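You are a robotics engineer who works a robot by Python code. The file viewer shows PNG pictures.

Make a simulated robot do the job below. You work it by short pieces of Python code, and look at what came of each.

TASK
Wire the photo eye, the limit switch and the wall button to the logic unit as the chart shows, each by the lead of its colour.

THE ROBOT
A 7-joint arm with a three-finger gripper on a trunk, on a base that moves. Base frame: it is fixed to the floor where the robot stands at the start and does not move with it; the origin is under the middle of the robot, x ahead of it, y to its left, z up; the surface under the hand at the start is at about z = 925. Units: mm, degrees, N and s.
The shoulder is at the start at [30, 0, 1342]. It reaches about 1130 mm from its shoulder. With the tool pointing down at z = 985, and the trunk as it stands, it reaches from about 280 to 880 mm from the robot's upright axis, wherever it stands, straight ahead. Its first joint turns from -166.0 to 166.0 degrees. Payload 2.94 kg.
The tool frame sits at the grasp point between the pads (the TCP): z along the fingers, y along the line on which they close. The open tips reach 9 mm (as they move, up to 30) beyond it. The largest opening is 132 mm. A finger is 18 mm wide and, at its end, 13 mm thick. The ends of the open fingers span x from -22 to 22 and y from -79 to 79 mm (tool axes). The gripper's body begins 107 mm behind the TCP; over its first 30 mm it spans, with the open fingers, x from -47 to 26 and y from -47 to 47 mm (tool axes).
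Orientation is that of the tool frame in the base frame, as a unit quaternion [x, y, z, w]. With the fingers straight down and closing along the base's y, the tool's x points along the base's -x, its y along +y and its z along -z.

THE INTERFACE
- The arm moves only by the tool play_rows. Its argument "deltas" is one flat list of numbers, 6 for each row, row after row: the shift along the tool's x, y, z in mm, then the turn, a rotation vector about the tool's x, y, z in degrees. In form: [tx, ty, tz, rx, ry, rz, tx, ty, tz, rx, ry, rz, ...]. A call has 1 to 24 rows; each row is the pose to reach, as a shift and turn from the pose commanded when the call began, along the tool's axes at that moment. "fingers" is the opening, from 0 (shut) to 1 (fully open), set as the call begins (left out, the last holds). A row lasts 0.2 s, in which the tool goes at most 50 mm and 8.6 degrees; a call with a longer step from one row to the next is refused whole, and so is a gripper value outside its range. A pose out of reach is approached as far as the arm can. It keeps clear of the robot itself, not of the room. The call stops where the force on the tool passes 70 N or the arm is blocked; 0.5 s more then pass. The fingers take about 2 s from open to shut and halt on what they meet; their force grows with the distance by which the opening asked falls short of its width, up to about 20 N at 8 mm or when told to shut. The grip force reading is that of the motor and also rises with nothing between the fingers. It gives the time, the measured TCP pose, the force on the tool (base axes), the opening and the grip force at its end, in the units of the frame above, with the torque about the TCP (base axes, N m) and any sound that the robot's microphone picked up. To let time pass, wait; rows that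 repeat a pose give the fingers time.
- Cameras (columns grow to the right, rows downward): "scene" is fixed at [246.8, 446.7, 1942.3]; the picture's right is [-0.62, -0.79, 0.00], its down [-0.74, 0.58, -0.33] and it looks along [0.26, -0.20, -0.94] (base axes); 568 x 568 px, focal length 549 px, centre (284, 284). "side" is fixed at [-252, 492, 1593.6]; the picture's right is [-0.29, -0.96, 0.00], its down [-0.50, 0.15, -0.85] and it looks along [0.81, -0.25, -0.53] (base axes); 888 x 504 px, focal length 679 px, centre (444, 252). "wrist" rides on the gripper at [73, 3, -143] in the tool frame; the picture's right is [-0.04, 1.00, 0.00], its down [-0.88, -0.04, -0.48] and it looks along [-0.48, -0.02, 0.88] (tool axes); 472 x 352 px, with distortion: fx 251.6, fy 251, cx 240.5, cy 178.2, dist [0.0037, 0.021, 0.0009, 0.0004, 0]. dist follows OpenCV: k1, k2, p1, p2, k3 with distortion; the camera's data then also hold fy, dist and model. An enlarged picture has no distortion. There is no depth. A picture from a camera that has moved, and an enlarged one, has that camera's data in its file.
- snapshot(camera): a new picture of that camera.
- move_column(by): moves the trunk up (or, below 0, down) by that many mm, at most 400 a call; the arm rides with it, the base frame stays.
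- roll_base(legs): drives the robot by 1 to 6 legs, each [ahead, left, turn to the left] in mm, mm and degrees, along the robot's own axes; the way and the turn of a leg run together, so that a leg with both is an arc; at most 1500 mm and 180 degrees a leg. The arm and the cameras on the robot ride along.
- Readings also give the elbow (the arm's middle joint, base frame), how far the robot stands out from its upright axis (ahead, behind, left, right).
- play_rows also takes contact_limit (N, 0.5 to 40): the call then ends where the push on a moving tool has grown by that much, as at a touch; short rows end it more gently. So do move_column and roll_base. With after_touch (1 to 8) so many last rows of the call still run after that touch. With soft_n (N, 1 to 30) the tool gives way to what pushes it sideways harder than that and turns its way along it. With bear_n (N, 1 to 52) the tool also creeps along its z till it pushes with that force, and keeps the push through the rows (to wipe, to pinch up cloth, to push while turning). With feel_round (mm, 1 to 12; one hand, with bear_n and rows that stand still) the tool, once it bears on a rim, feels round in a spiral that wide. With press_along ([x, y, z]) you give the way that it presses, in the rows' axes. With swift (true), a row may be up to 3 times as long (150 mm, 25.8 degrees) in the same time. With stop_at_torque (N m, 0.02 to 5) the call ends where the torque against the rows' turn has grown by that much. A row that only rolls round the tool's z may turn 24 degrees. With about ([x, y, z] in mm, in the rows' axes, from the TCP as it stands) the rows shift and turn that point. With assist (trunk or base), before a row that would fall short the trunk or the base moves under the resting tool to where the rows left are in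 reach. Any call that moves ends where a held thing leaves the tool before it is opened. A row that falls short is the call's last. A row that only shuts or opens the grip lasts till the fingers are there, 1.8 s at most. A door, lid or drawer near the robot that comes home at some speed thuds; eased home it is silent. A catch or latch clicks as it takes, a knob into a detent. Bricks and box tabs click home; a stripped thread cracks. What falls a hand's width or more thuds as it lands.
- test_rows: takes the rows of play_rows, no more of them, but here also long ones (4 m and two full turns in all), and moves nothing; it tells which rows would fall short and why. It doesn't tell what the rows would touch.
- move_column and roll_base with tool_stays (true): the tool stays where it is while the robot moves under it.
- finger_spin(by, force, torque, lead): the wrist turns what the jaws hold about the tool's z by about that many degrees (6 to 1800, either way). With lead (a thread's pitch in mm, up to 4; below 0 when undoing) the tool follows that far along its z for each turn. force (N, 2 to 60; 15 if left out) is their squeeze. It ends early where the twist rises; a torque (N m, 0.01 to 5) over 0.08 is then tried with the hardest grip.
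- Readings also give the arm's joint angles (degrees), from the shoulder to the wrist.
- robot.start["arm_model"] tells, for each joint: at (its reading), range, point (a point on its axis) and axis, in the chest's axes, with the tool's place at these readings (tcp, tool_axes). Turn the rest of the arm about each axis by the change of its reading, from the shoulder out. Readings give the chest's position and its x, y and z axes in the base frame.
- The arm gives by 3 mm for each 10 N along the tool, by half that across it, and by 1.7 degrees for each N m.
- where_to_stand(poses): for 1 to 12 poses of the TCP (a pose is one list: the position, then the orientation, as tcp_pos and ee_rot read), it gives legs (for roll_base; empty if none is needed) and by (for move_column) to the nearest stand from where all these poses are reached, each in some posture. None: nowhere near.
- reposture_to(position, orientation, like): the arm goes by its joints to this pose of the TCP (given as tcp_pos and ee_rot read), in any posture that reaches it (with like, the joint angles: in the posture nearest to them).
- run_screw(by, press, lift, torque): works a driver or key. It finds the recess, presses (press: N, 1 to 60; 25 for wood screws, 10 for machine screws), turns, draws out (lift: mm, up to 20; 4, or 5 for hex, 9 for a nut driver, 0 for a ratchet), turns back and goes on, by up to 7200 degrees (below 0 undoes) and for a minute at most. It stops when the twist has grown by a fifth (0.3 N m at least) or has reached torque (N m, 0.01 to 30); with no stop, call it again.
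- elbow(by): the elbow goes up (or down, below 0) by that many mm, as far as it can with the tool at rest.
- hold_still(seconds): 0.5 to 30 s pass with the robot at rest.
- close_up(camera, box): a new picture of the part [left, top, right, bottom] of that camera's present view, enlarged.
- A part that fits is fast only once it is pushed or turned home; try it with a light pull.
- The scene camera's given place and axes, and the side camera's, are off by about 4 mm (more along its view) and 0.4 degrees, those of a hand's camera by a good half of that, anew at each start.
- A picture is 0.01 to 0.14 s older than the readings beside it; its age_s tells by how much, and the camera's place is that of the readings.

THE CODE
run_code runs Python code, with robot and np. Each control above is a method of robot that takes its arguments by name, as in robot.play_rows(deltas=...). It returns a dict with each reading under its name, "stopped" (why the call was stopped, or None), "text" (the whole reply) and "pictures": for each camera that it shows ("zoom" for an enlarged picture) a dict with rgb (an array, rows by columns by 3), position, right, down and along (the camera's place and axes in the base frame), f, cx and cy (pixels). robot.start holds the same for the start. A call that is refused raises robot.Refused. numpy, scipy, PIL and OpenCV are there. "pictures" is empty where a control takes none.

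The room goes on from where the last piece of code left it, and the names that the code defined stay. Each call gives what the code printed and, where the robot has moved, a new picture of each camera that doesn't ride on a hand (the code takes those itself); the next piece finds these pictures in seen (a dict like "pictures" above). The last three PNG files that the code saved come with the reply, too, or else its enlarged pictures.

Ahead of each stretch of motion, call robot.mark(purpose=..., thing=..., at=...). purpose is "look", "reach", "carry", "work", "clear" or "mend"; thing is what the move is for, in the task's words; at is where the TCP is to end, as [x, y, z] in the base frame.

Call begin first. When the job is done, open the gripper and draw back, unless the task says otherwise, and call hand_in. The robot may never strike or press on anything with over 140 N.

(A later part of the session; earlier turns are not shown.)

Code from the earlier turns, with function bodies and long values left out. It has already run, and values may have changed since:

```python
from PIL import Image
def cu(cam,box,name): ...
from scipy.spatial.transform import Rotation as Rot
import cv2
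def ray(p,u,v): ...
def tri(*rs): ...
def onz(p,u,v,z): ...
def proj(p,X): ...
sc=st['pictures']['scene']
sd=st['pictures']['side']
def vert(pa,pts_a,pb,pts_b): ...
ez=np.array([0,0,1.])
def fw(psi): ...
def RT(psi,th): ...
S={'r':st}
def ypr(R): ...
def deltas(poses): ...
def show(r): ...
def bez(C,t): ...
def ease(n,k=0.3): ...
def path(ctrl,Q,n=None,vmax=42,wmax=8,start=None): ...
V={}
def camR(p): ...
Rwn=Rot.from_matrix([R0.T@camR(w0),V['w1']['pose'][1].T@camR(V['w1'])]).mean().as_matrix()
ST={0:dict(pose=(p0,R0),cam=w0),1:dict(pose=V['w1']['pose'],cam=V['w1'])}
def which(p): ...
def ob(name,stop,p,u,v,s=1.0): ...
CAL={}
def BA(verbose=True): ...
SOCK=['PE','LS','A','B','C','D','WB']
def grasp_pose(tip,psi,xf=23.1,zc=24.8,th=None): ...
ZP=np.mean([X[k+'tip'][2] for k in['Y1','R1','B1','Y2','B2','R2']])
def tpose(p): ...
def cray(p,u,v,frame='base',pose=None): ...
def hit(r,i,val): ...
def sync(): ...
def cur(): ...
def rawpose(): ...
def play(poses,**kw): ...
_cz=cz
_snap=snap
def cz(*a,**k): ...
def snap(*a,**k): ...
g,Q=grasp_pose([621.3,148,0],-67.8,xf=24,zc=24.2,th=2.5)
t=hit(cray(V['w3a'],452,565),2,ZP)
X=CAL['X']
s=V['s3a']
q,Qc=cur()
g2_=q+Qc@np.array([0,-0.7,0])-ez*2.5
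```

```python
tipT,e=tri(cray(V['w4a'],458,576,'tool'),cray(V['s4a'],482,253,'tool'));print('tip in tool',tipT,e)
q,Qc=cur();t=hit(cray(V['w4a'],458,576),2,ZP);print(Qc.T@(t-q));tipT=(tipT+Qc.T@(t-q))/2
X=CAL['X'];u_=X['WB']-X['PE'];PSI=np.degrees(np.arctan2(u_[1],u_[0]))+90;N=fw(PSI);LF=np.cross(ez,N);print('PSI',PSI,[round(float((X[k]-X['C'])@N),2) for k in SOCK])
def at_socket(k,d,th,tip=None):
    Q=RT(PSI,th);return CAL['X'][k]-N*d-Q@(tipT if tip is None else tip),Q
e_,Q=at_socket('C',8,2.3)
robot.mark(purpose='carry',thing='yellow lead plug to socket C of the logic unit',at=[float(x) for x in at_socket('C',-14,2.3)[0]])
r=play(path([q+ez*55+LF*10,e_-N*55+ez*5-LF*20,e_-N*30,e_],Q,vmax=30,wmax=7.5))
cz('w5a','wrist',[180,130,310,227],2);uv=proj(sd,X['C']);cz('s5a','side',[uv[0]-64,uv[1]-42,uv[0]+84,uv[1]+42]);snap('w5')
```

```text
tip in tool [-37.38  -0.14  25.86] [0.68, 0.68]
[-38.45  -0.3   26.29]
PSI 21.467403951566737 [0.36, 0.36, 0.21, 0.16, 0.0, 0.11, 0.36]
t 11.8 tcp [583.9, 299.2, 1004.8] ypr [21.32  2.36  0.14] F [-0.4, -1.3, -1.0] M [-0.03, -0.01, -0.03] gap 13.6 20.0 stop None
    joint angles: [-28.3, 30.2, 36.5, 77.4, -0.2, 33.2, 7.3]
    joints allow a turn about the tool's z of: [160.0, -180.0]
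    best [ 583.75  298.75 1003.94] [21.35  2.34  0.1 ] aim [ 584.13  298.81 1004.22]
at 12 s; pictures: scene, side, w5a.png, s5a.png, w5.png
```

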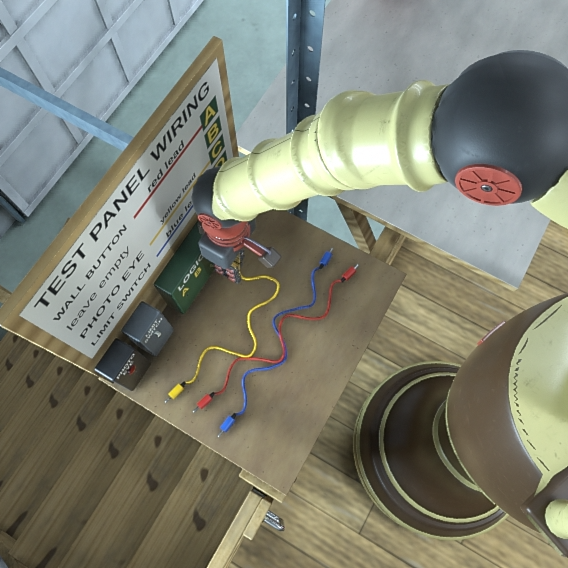

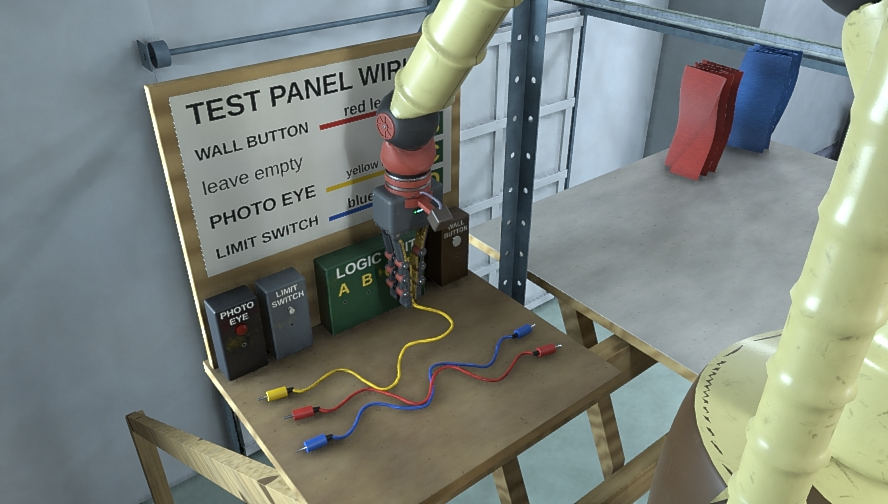

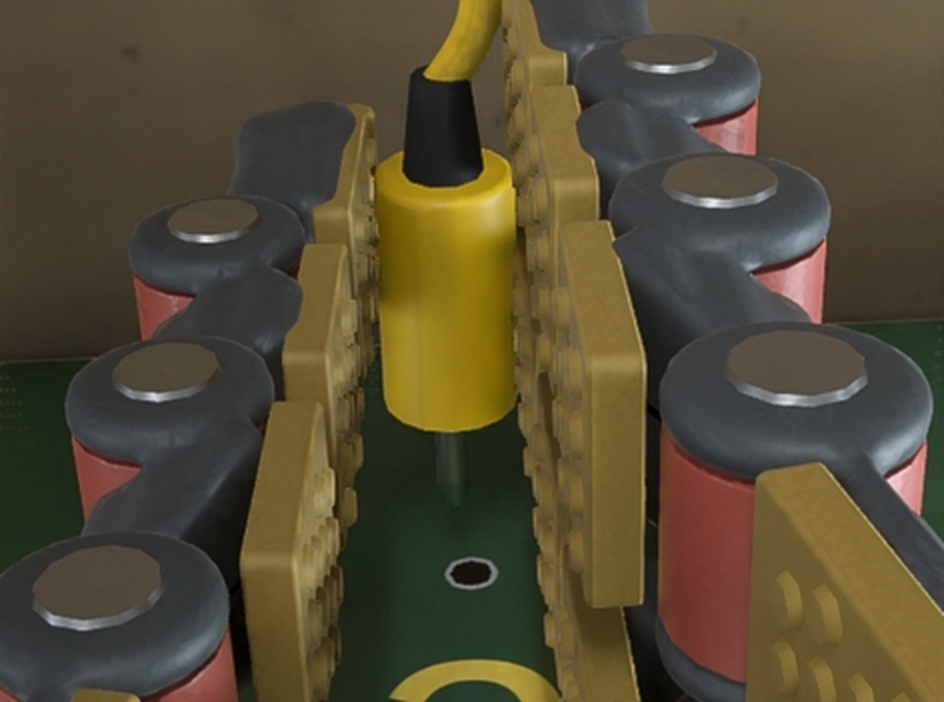

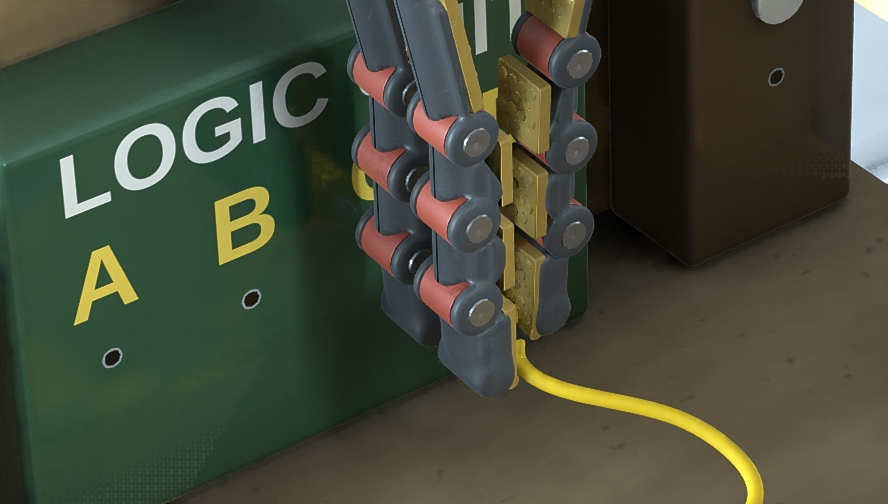

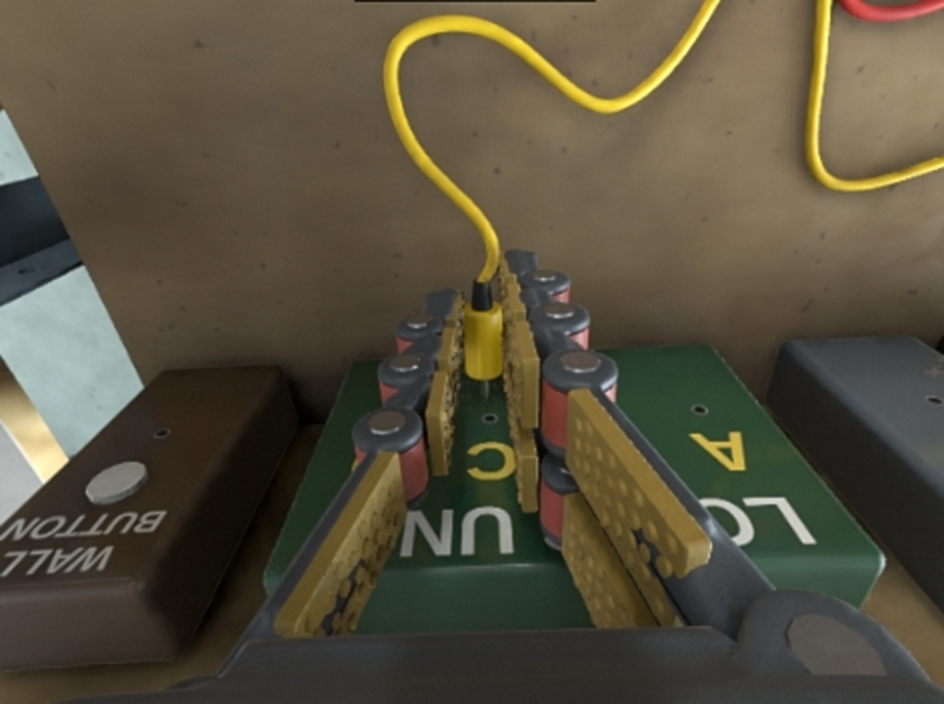

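```python
def wproj(Y,pose=None):
    q,Q=pose or cur();o,Rc=CAL['C']['wrist'];v=Rc.T@(Q.T@(Y-q)-o);return np.array([240.5+251.6*v[0]/v[2],178.2+251*v[1]/v[2]])
def fproj(cam,Y):
    o,Rc=CAL['C'][cam];v=Rc.T@(Y-o);p=sc if cam=='scene' else sd;return np.array([p['cx'],p['cy']])+p['f']*v[:2]/v[2]
def zproj(p,Y,frame='base'):
    o,Rc=CAL['C'][which(p)];q,Q=cur()
    if which(p)=='wrist' and frame=='base': Y=Q.T@(Y-q)
    if which(p)!='wrist' and frame=='tool': Y=q+Q@Y
    v=Rc.T@(Y-o);return np.array([p['cx'],p['cy']])+p['f']*v[:2]/v[2]
def wbox(uv,w=80):
    h=w*352/472;l=np.clip(uv[0]-w/2,0,472-w);t=np.clip(uv[1]-h/2,0,352-h);return [float(x) for x in(l,t,l+w,t+h)]
def find_sockets(keys,name):
    out={};tiles=[]
    for k in keys:
        uv=wproj(CAL['X'][k])
        if not(3<uv[0]<469 and 3<uv[1]<349): continue
        p=dict(robot.close_up(camera='wrist',box=wbox(uv))['pictures']['zoom']);p['pose']=rawpose()
        c=zproj(p,CAL['X'][k]);x0,y0=int(c[0])-50,int(c[1])-40
        im=np.pad(p['rgb'],((100,100),(100,100),(0,0)),mode='edge')[y0+100:y0+180,x0+100:x0+200]
        gr=cv2.GaussianBlur(im.min(axis=2).astype(np.float32),(0,0),0.6);bg=np.median(gr[15:65,20:80]);best=None
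        for thr in np.arange(bg+60,bg+4,-4):
            cs,hi=cv2.findContours((gr>thr).astype(np.uint8),cv2.RETR_CCOMP,cv2.CHAIN_APPROX_NONE)
            cand=[]
            for cc,hh in zip(cs,hi[0] if hi is not None else []):
                if hh[3]>=0 and 60<cv2.contourArea(cc)<1200:
                    m=cv2.moments(cc);cand.append(np.array([m['m10'],m['m01']])/m['m00']+.5)
            cand=[a for a in cand if np.linalg.norm(a-[50,40])<28]
            if cand: best=cand[0];break
        t=cv2.resize(im,None,fx=3,fy=3,interpolation=cv2.INTER_CUBIC)
        if best is not None:
            out[k]=(p,best[0]+x0,best[1]+y0);cv2.circle(t,(int(best[0]*3),int(best[1]*3)),2,(255,0,0),-1)
        cv2.putText(t,k,(4,20),0,.7,(255,255,255),2);tiles.append(t)
    Image.fromarray(np.hstack(tiles)).save(name+'.png');return out
fs=find_sockets(['WB','C','A','LS'],'fs')
ST[5]=dict(pose=rawpose(),cam=S['cam'])
for k,a in fs.items(): ob(k,5,*a,0.8)
BA(SOCK)
q5,Q5=CAL['T'][5];print(q5,cur()[0],'C in tool',Q5.T@(CAL['X']['C']-q5))
print('tip now',hit(cray(V['w5a'],454,506,'tool'),2,tipT[2]))
d=CAL['X']['C']-(q5+Q5@hit(cray(V['w5a'],454,506,'tool'),2,tipT[2]));print('ahead,left,up',d@N,d@LF,d[2])
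```

```text
cost 19.85480015114487 n 110
[[ 1.48  2.17  5.21 -0.19 -0.07  0.16]
 [-0.89  1.51 -1.63 -0.07 -0.01  0.03]
 [ 0.13 -0.67  1.63  0.03 -0.07  0.26]]
[0.35 0.5  0.49 0.1  0.09 0.1 ]
A [597.3  395.31 979.54] [0.54 0.51 0.66]
B [612.65 356.05 979.48] [0.51 0.46 0.65]
C [627.89 316.86 979.55] [0.49 0.42 0.68]
D [643.32 277.74 979.44] [0.48 0.42 0.68]
LS [564.31 479.33 979.54] [0.65 0.6  0.67]
PE [537.37 548.19 979.49] [0.78 0.66 0.7 ]
WB [677.26 191.84 979.37] [0.58 0.47 0.68]
[ 583.68  298.65 1003.82] [ 583.75  298.75 1003.94] C in tool [-46.77   0.83  26.23]
tip now [-37.66  -0.7   26.08]
ahead,left,up 9.107223839213875 1.5032242210713245 0.23131057120633614
at 12 s; pictures: fs.png
```

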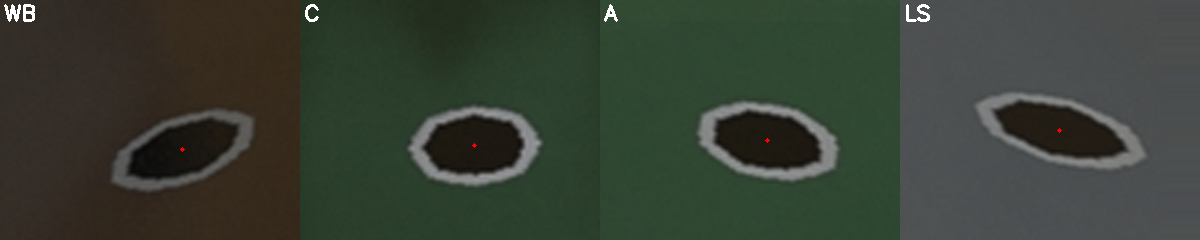

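```python
a,e=tri(cray(V['w4a'],458,576,'tool'),cray(V['s4a'],482,253,'tool'));print(a,e)
X=CAL['X'];ZP=np.mean([X[k+'tip'][2] for k in['Y1','R1','B1','Y2','B2','R2']]);print('ZP',ZP)
q4,Q4=tpose(V['w4a']);b=Q4.T@(hit(cray(V['w4a'],458,576),2,ZP)-q4);print(b)
tipT=hit(cray(V['w5a'],454,506,'tool'),2,(a[2]+b[2])/2);print(tipT)
u_=X['WB']-X['PE'];PSI=np.degrees(np.arctan2(u_[1],u_[0]))+90;N=fw(PSI);LF=np.cross(ez,N)
e_,Q=at_socket('C',2,2.3)
r=play(path([e_-N*3,e_],Q,n=3)+[(e_,Q)],contact_limit=4)
def rel(k,name='fs'):
    q,Qc=cur();t=q+Qc@tipT;d=CAL['X'][k]-t;print('by pose: ahead,left,up',np.array([d@N,d@LF,d[2]]))
    fs=find_sockets(['WB','D','C','B','A','LS','PE'],name);ds=[]
    for kk,a in fs.items():
        o,dd=cray(*a,pose=(q,Qc));Y=CAL['X'][kk];er=o+dd*((Y-o)@dd)-Y;print('  seen-model',kk,np.array([er@N,er@LF,er[2]]))
        if np.linalg.norm(er)<3: ds.append((dd,er))
    A=np.eye(3)/.6**2;bb=np.zeros(3)
    for dd,er in ds: M=(np.eye(3)-np.outer(dd,dd))/.2**2;A+=M;bb+=M@er
    d=d+np.linalg.solve(A,bb);print('by sight: ahead,left,up',np.array([d@N,d@LF,d[2]]));return d
d=rel('C');cz('w6a','wrist',[205,160,285,220],2)
```

```text
[-36.47  -0.1   26.  ] [0.74, 0.74]
ZP 931.2126678827659
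[-37.81  -0.28  26.71]
[-37.84  -0.71  26.35]
t 12.8 tcp [591.3, 303.1, 1003.2] ypr [21.32  2.22  0.05] F [-0.8, 0.7, 0.4] M [0.0, -0.02, 0.0] gap 13.6 20.1 stop None
    joint angles: [-28.4, 31.2, 36.0, 76.2, -0.2, 34.0, 7.3]
    joints allow a turn about the tool's z of: [160.0, -180.0]
    best [ 589.91  302.93 1002.96] [21.31  2.22  0.12] aim [ 589.59  302.58 1004.36]
by pose: ahead,left,up [ 1.61 -0.18  1.46]
  seen-model WB [-0.25  0.1  -0.27]
  seen-model C [-0.27  0.06 -0.2 ]
  seen-model A [-0.24 -0.07 -0.21]
by sight: ahead,left,up [ 1.44 -0.15  1.13]
at 13 s; pictures: scene, side, fs.png, w6a.png
```

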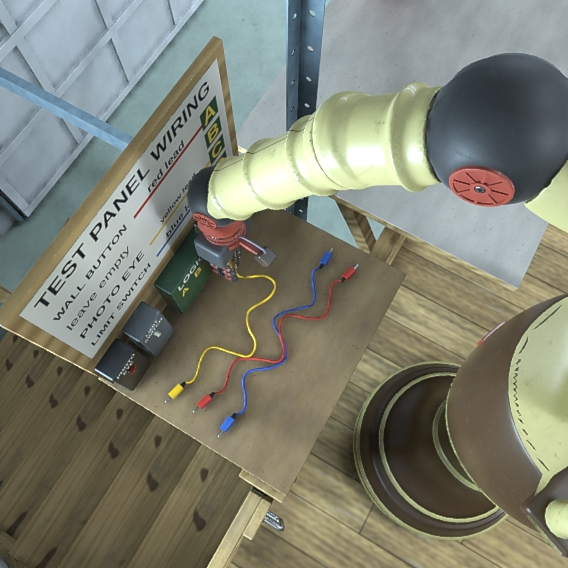

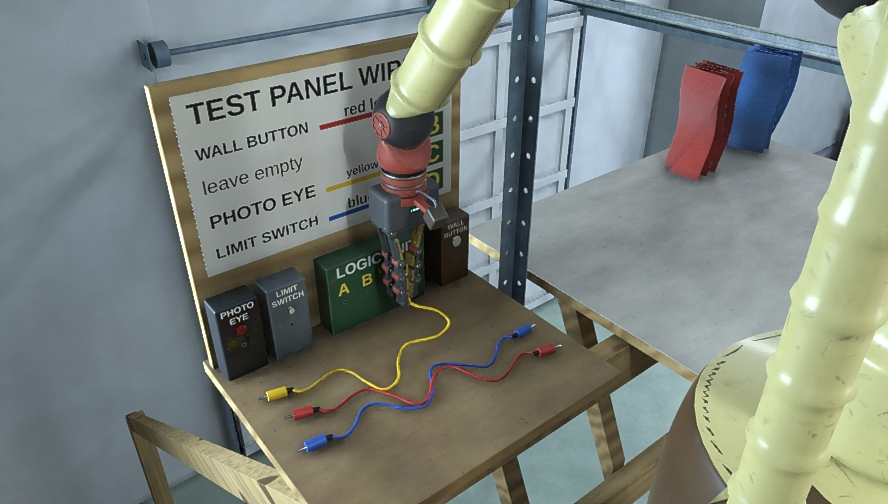

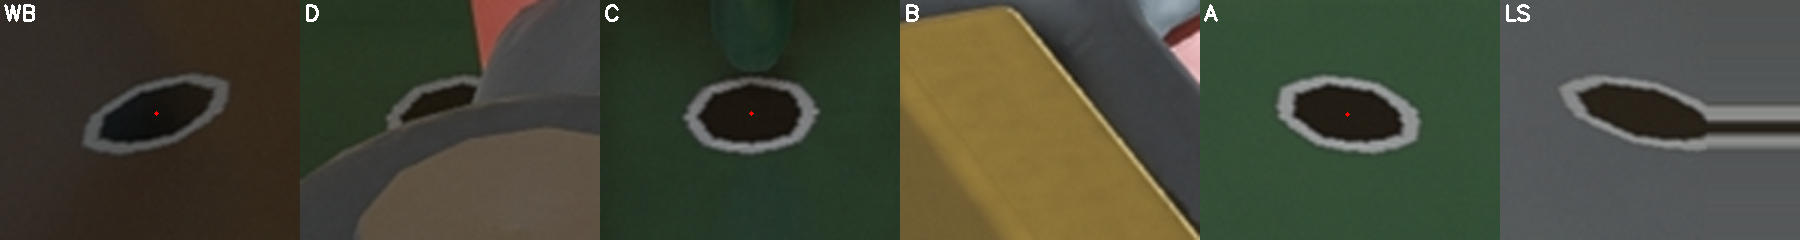

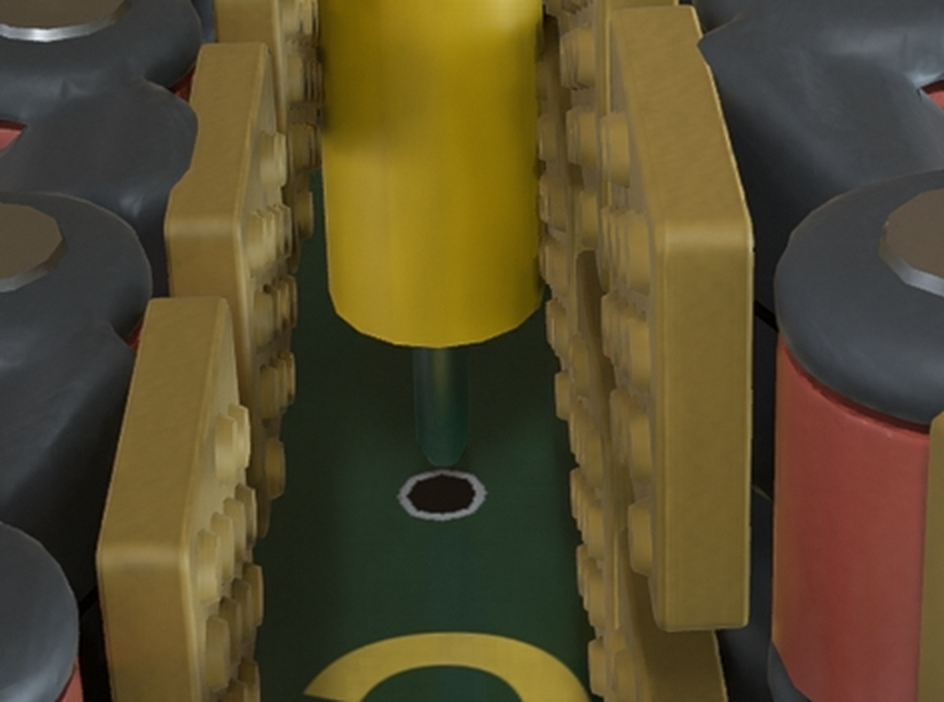

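```python
robot.mark(purpose='work',thing='yellow lead plug into socket C of the logic unit',at=[float(x) for x in at_socket('C',-14,2.3)[0]])
q,Qc=cur();lat=d-N*(d@N)
steps=[0.8,1.8,3,4.5,6,8,10,12,13.5,15,16]
r=play([(q+lat+N*s_,Qc) for s_ in steps],contact_limit=6)
def depth(k):
    q,Qc=cur();t=q+Qc@tipT;d=t-CAL['X'][k];print('depth,left,up',np.array([d@N,d@LF,d[2]]));return d
depth('C');cz('w7a','wrist',[180,130,310,227],2)
```

```text
t 15.6 tcp [601.1, 306.5, 1003.0] ypr [21.56  2.45  0.  ] F [-2.3, 1.3, 0.4] M [0.05, 0.03, 0.06] gap 13.6 20.0 stop stopped in row 11: the force on the tool changed by as much as was asked; the commanded pose now lies on the row's line, as far along as the tool got
    joint angles: [-28.2, 32.5, 35.2, 74.6, -0.4, 34.8, 7.1]
    joints allow a turn about the tool's z of: [160.0, -180.0]
    stopped in row 11: the force on the tool changed by as much as was asked; the commanded pose now lies on the row's line, as far along as the tool got
    best [ 600.12  306.67 1003.06] [21.58  2.51  0.02] aim [ 604.86  308.64 1004.09]
depth,left,up [ 9.39  0.06 -1.16]
at 16 s; pictures: scene, side, w7a.png
```

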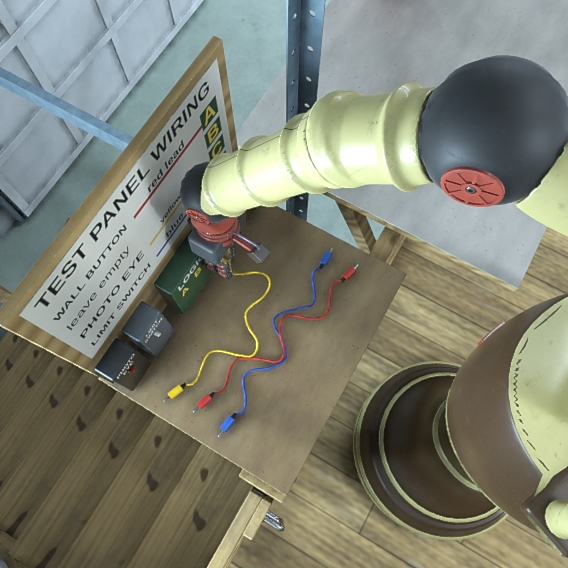

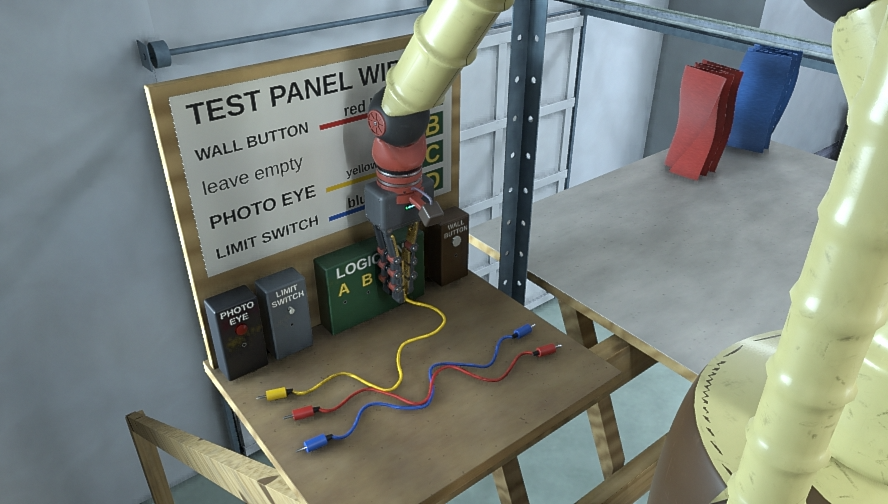

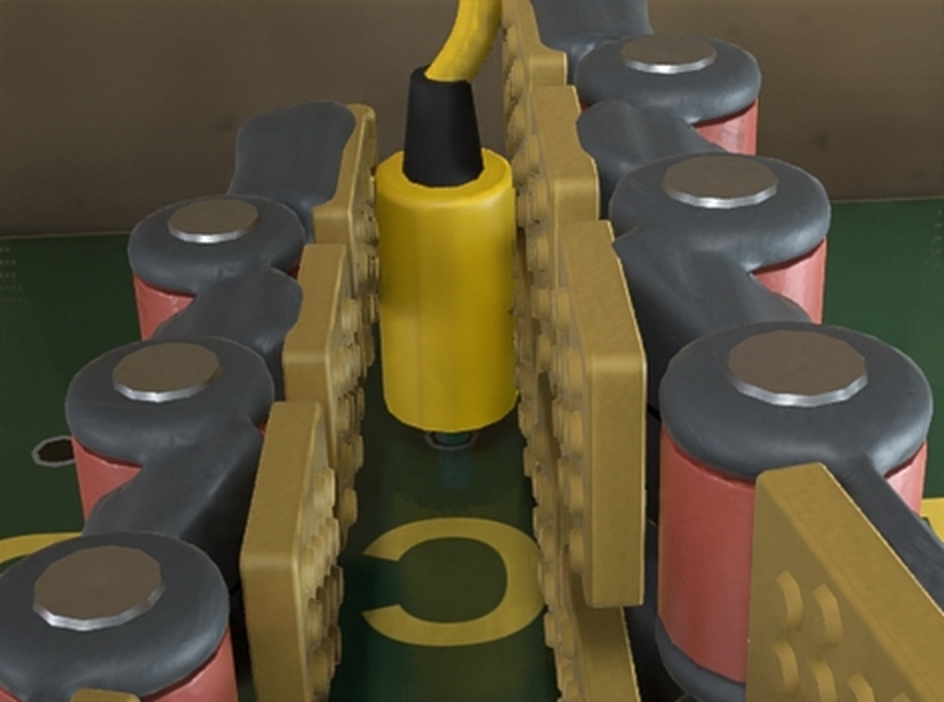

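```python
q,Qc=cur()
r=play([(q+N*s_,Qc) for s_ in [1.5,3,4.5,6,7,8]],contact_limit=18)
depth('C');cz('w8a','wrist',[180,130,310,227],2);uv=proj(sd,X['C']);cz('s8a','side',[uv[0]-64,uv[1]-42,uv[0]+84,uv[1]+42])
```

```text
t 17.2 tcp [604.0, 307.8, 1005.0] ypr [21.45  2.09 -0.05] F [-8.3, -2.1, 1.0] M [-0.07, 0.15, -0.01] gap 13.6 19.7 stop None
    joint angles: [-28.2, 33.8, 34.5, 73.2, -0.4, 36.2, 7.1]
    joints allow a turn about the tool's z of: [160.0, -180.0]
    heard: snap
    best [ 603.57  307.78 1004.32] [21.49  2.08 -0.02] aim [ 607.57  309.59 1003.06]
depth,left,up [12.82 -0.25 -0.2 ]
at 17 s; pictures: scene, side, w8a.png, s8a.png
```

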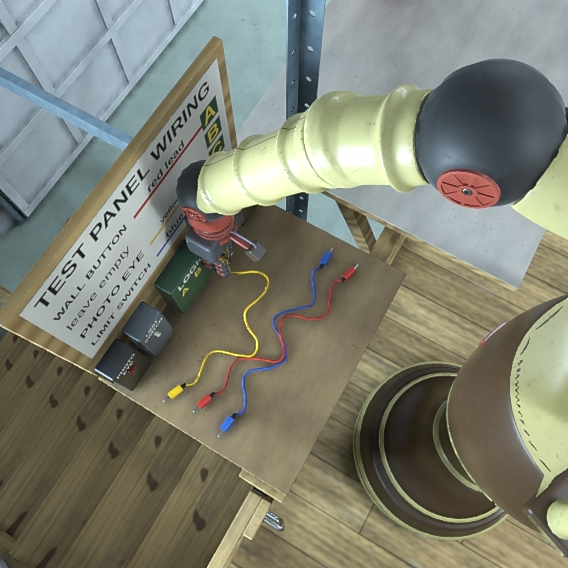

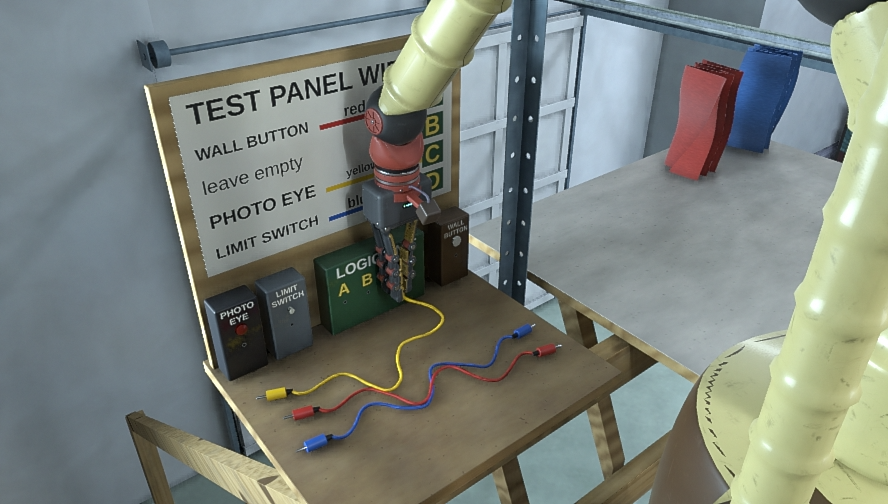

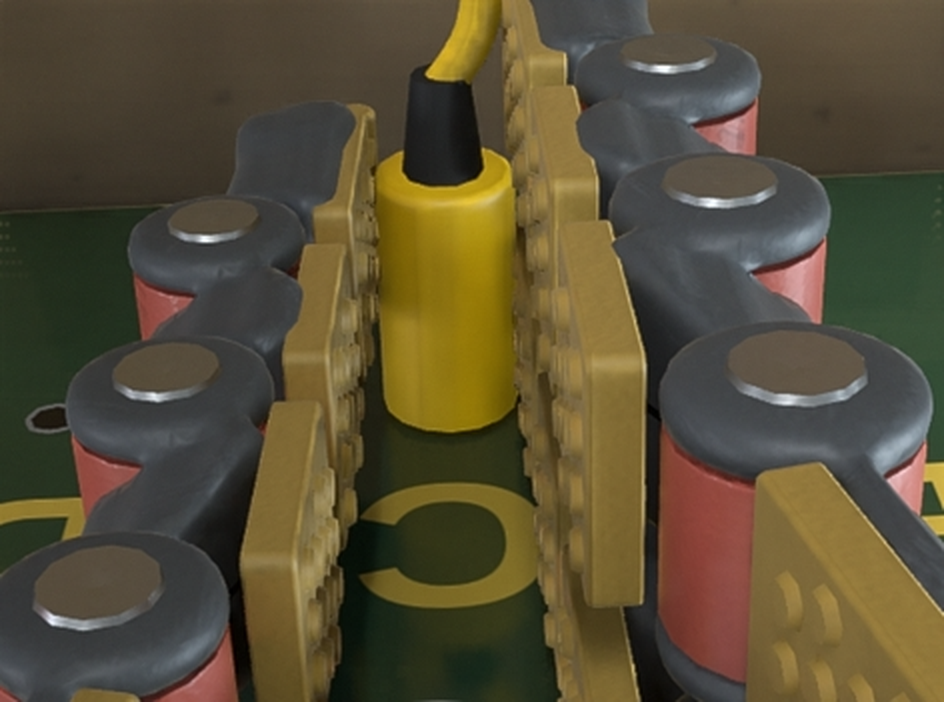

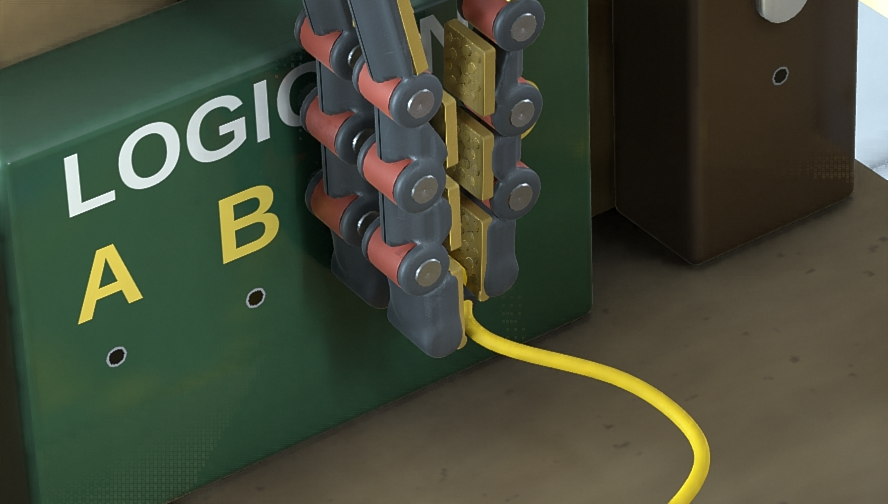

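```python
q,Qc=cur()
r=play([(q-N*s_,Qc) for s_ in [2,4,5.5,6.5,6.5,6.5]])
depth('C');cz('w9a','wrist',[180,130,310,227],2)
cz('c9','scene',[135,345,230,440]);cz('s9','side',[235,360,383,444])
```

```text
t 18.5 tcp [603.9, 307.7, 1004.8] ypr [21.45  2.56 -0.02] F [3.1, 1.3, -4.6] M [0.0, 0.06, 0.07] gap 13.6 19.6 stop None
    mean force: [2.28, 2.4, -4.38]
    joint angles: [-28.2, 32.8, 35.0, 74.2, -0.4, 35.0, 7.1]
    joints allow a turn about the tool's z of: [160.0, -180.0]
    best [ 603.88  307.81 1004.38] [21.45  2.54  0.02] aim [ 597.52  305.4  1004.32]
depth,left,up [13.31 -0.33  0.18]
at 19 s; pictures: scene, side, w9a.png, c9.png, s9.png
```

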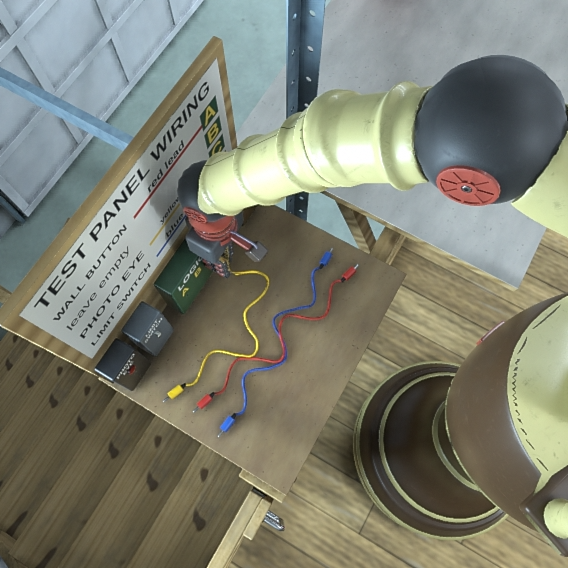

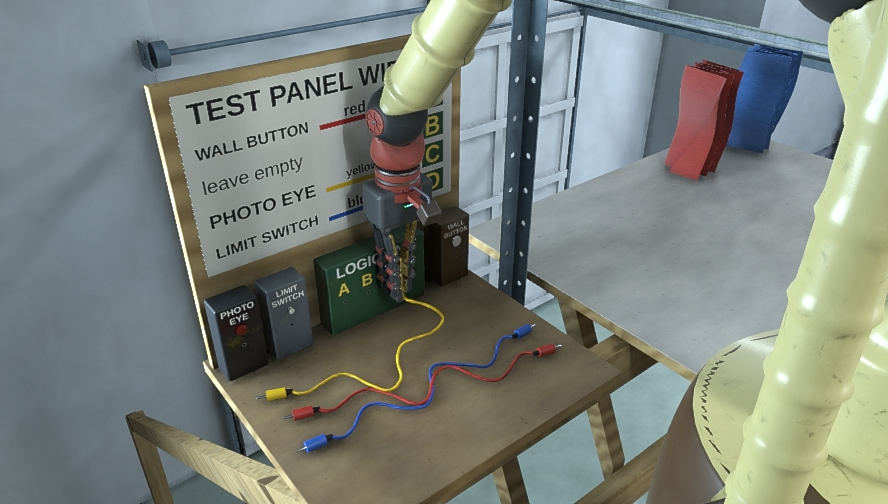

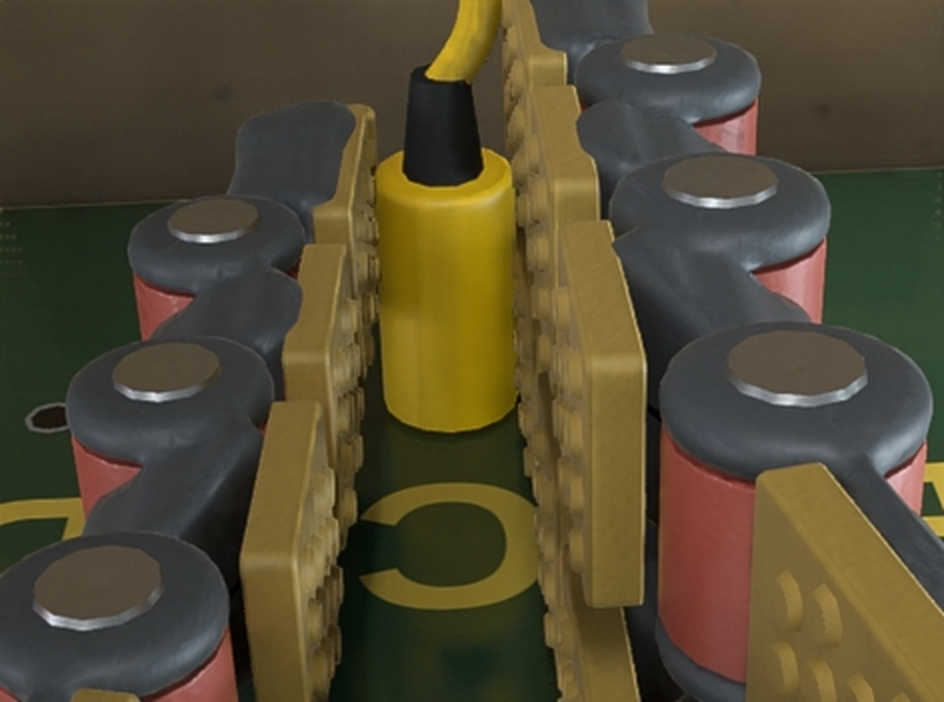

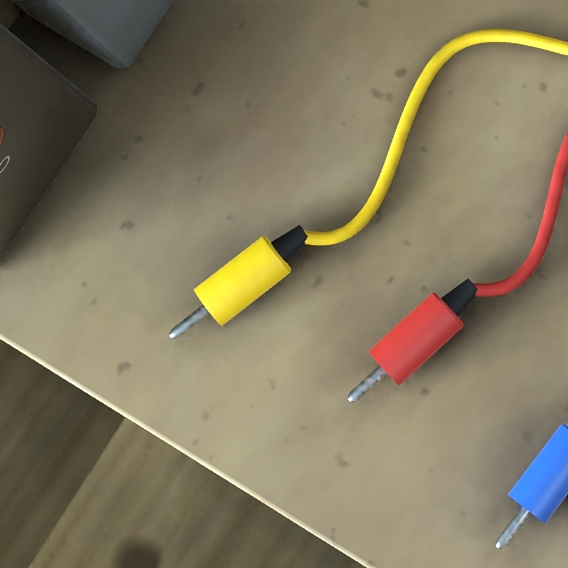

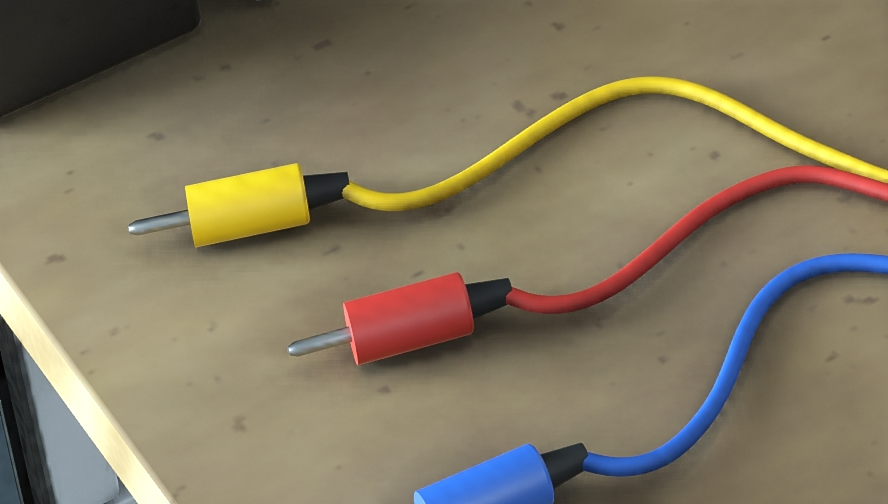

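```python
def plug_from(c,s,tc,ts,bc,bs):
    t,e1=tri(cray(c,*tc),cray(s,*ts));b,e2=tri(cray(c,*bc),cray(s,*bs));psi=np.degrees(np.arctan2(*(t-b)[1::-1]))
    print('tip',t,e1,'back',b,e2,'psi',psi,'len',np.linalg.norm(t-b));return t,psi
tY,psY=plug_from(V['c9'],V['s9'],(170,337),(129,229),(303,234),(348,186))
def release(thing,op=0.24):
    q,Qc=cur()
    robot.mark(purpose='clear',thing=thing,at=[float(x) for x in q+ez*30-N*8])
    return play([(q,Qc),(q+ez*4,Qc),(q+ez*15-N*2,Qc),(q+ez*30-N*7,Qc)],fingers=op)
r=release('yellow lead plug in socket C')
g,Q=grasp_pose(tY,psY,xf=24.3,zc=24.0,th=4)
robot.mark(purpose='reach',thing='other plug of the yellow lead',at=[float(x) for x in g])
q,Qc=cur();pre=g+ez*22
r=play(path([q+ez*25-N*35,pre+ez*70,pre],Q,vmax=40))
cz('wa','wrist',[180,110,310,207],2);uv=fproj('side',X['C']);cz('sa','side',[uv[0]-64,uv[1]-42,uv[0]+84,uv[1]+42]);uv=fproj('side',tY);cz('sb','side',[uv[0]-54,uv[1]-55,uv[0]+94,uv[1]+29])
```

```text
tip [477.03 542.31 931.6 ] [0.19, 0.19] back [477.65 492.99 930.77] [0.31, 0.31] psi 90.71482968862345 len 49.33797718205599
t 21.4 tcp [597.8, 305.4, 1032.9] ypr [21.45  2.45  0.  ] F [-0.3, 0.0, -0.2] M [0.07, 0.01, 0.05] gap 31.6 0.0 stop None
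    joint angles: [-28.3, 29.6, 34.5, 76.2, -0.5, 36.9, 7.2]
    joints allow a turn about the tool's z of: [160.0, -180.0]
    best [ 597.51  305.03 1033.21] [21.52  2.44 -0.  ] aim [ 597.36  305.25 1034.38]
t 24.2 tcp [476.9, 502.8, 975.1] ypr [90.64  3.73 -0.18] F [0.0, 0.8, 0.5] M [0.03, 0.03, -0.01] gap 31.6 0.1 stop None
    joint angles: [-47.3, 37.9, 34.4, 69.5, 4.2, 34.9, -46.7]
    joints allow a turn about the tool's z of: [220.0, -120.0]
    best [476.52 502.51 975.01] [90.66  3.71 -0.24] aim [477.53 502.34 977.15]
at 24 s; pictures: scene, side, wa.png, sa.png, sb.png
```

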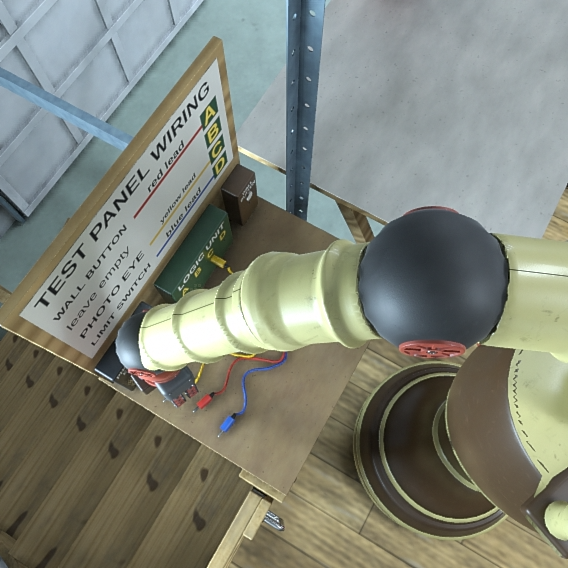

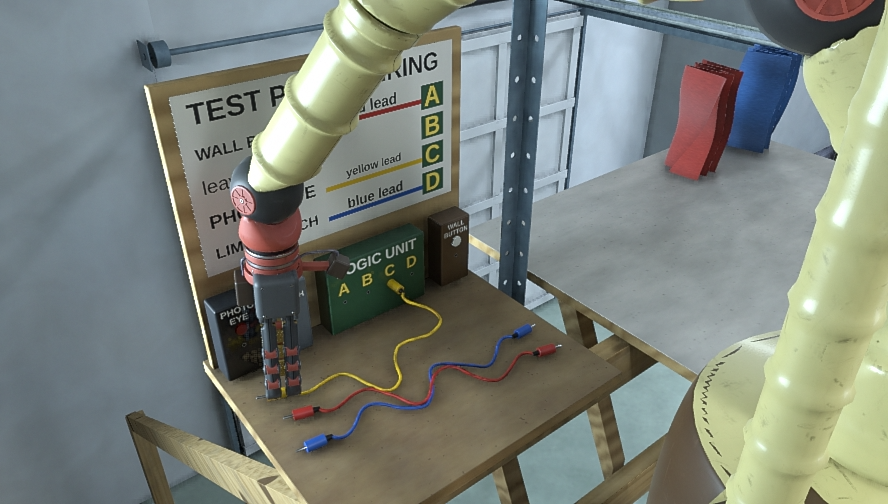

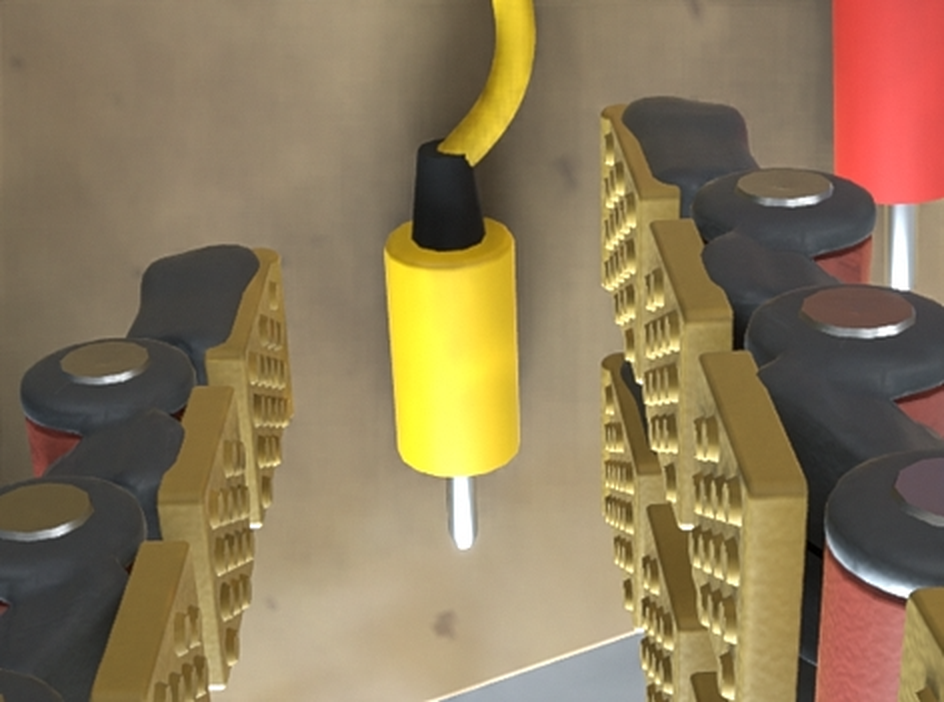

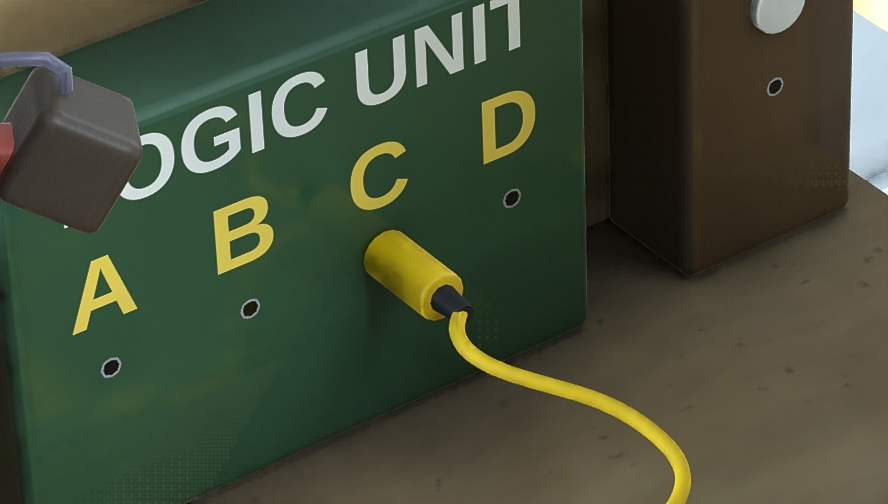

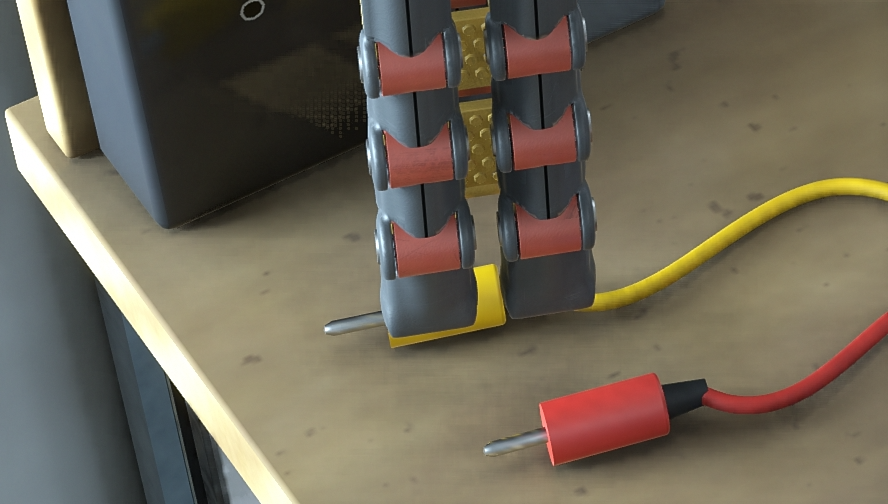

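```python
t,e=tri(cray(V['wa'],463,547),cray(V['sb'],325,329),cray(V['c9'],170,337));print(t,e)
tw=hit(cray(V['wa'],463,547),2,ZP);bw=hit(cray(V['wa'],444,147),2,ZP);print(tw,np.degrees(np.arctan2(*(tw-bw)[1::-1])))
g,Q=grasp_pose(tw,90.7,xf=24.8,zc=24.2,th=4);print(g)
r=play(path([g],Q,n=4))
cz('wb','wrist',[180,120,310,217],2);uv=fproj('side',tY);cz('sb2','side',[uv[0]-54,uv[1]-55,uv[0]+94,uv[1]+29])
```

```text
[476.39 541.99 931.99] [1.0, 0.32, 0.71]
[475.68 541.67 931.21] 90.53444521504588
[476.18 501.19 955.35]
t 25.4 tcp [476.4, 500.9, 956.5] ypr [90.41  3.97  0.23] F [0.5, 0.1, 0.7] M [-0.03, 0.01, 0.0] gap 31.6 0.1 stop None
    joint angles: [-47.1, 39.6, 34.8, 68.7, 5.3, 33.7, -47.8]
    joints allow a turn about the tool's z of: [220.0, -120.0]
    best [475.96 500.55 956.78] [90.48  4.04  0.2 ] aim [476.18 501.19 955.35]
at 25 s; pictures: scene, side, wb.png, sb2.png
```

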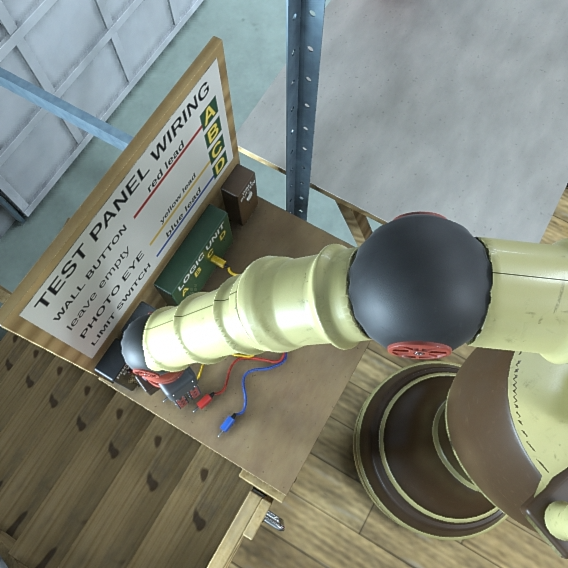

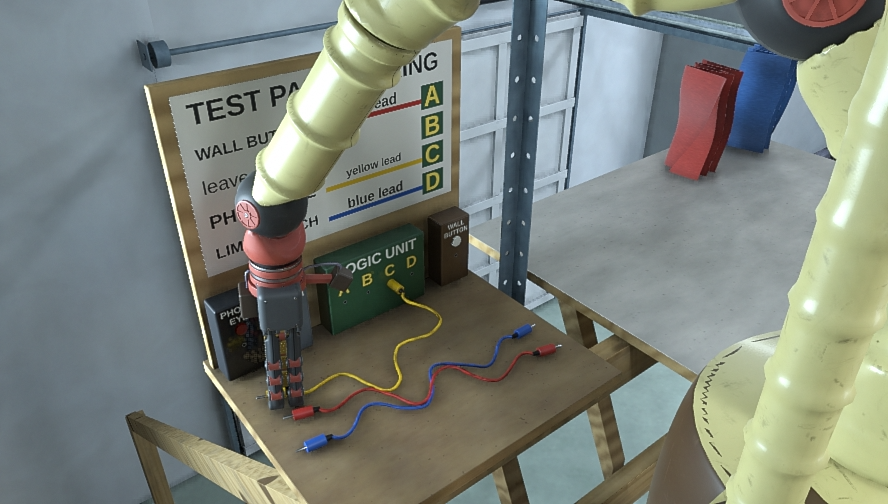

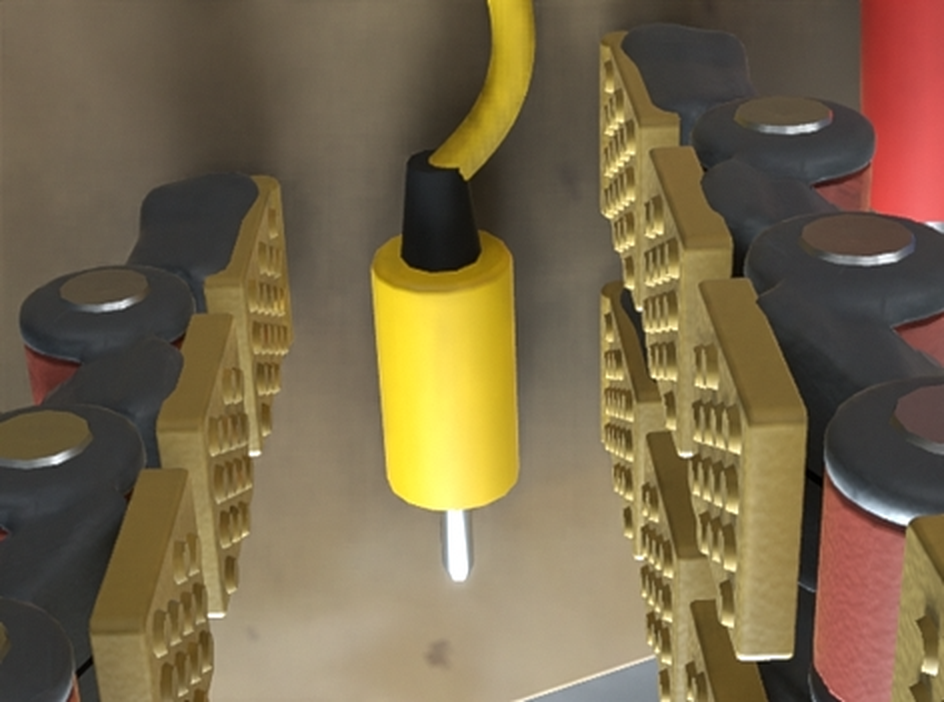

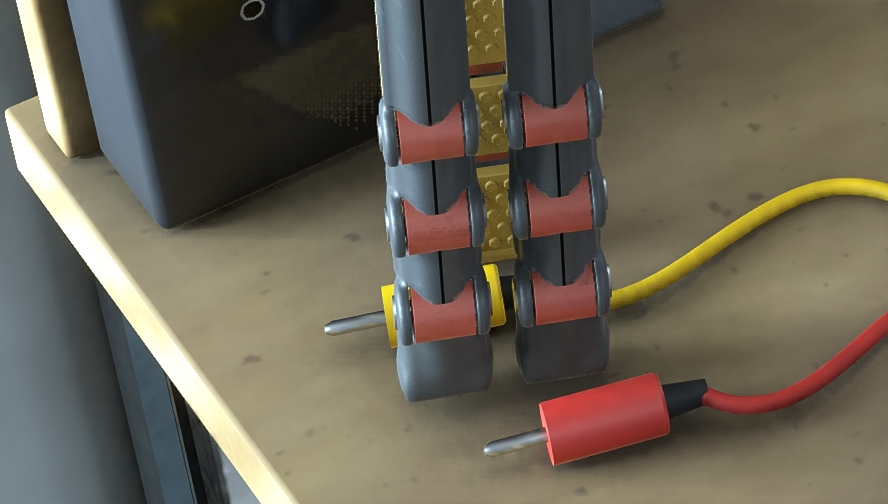

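```python
q,Qc=cur();g2_=q-ez*2.3+fw(90.5)*0.3
r=play(path([g2_],Qc,n=3)+[(g2_,Qc)]*2,fingers=0)
cz('wc','wrist',[180,120,310,217],2);uv=fproj('side',tY);cz('sc2','side',[uv[0]-54,uv[1]-55,uv[0]+94,uv[1]+29])
```

```text
t 27.4 tcp [476.3, 500.8, 956.4] ypr [90.49  4.13  0.23] F [-0.1, 2.0, 1.8] M [0.11, 0.04, 0.04] gap 13.9 20.1 stop None
    mean force: [-0.14, 0.08, 1.24]
    joint angles: [-47.0, 39.7, 34.8, 68.7, 5.5, 33.7, -48.0]
    joints allow a turn about the tool's z of: [220.0, -120.0]
    best [475.86 500.49 956.72] [90.52  4.15  0.22] aim [475.96 500.85 954.48]
at 27 s; pictures: scene, side, wc.png, sc2.png
```

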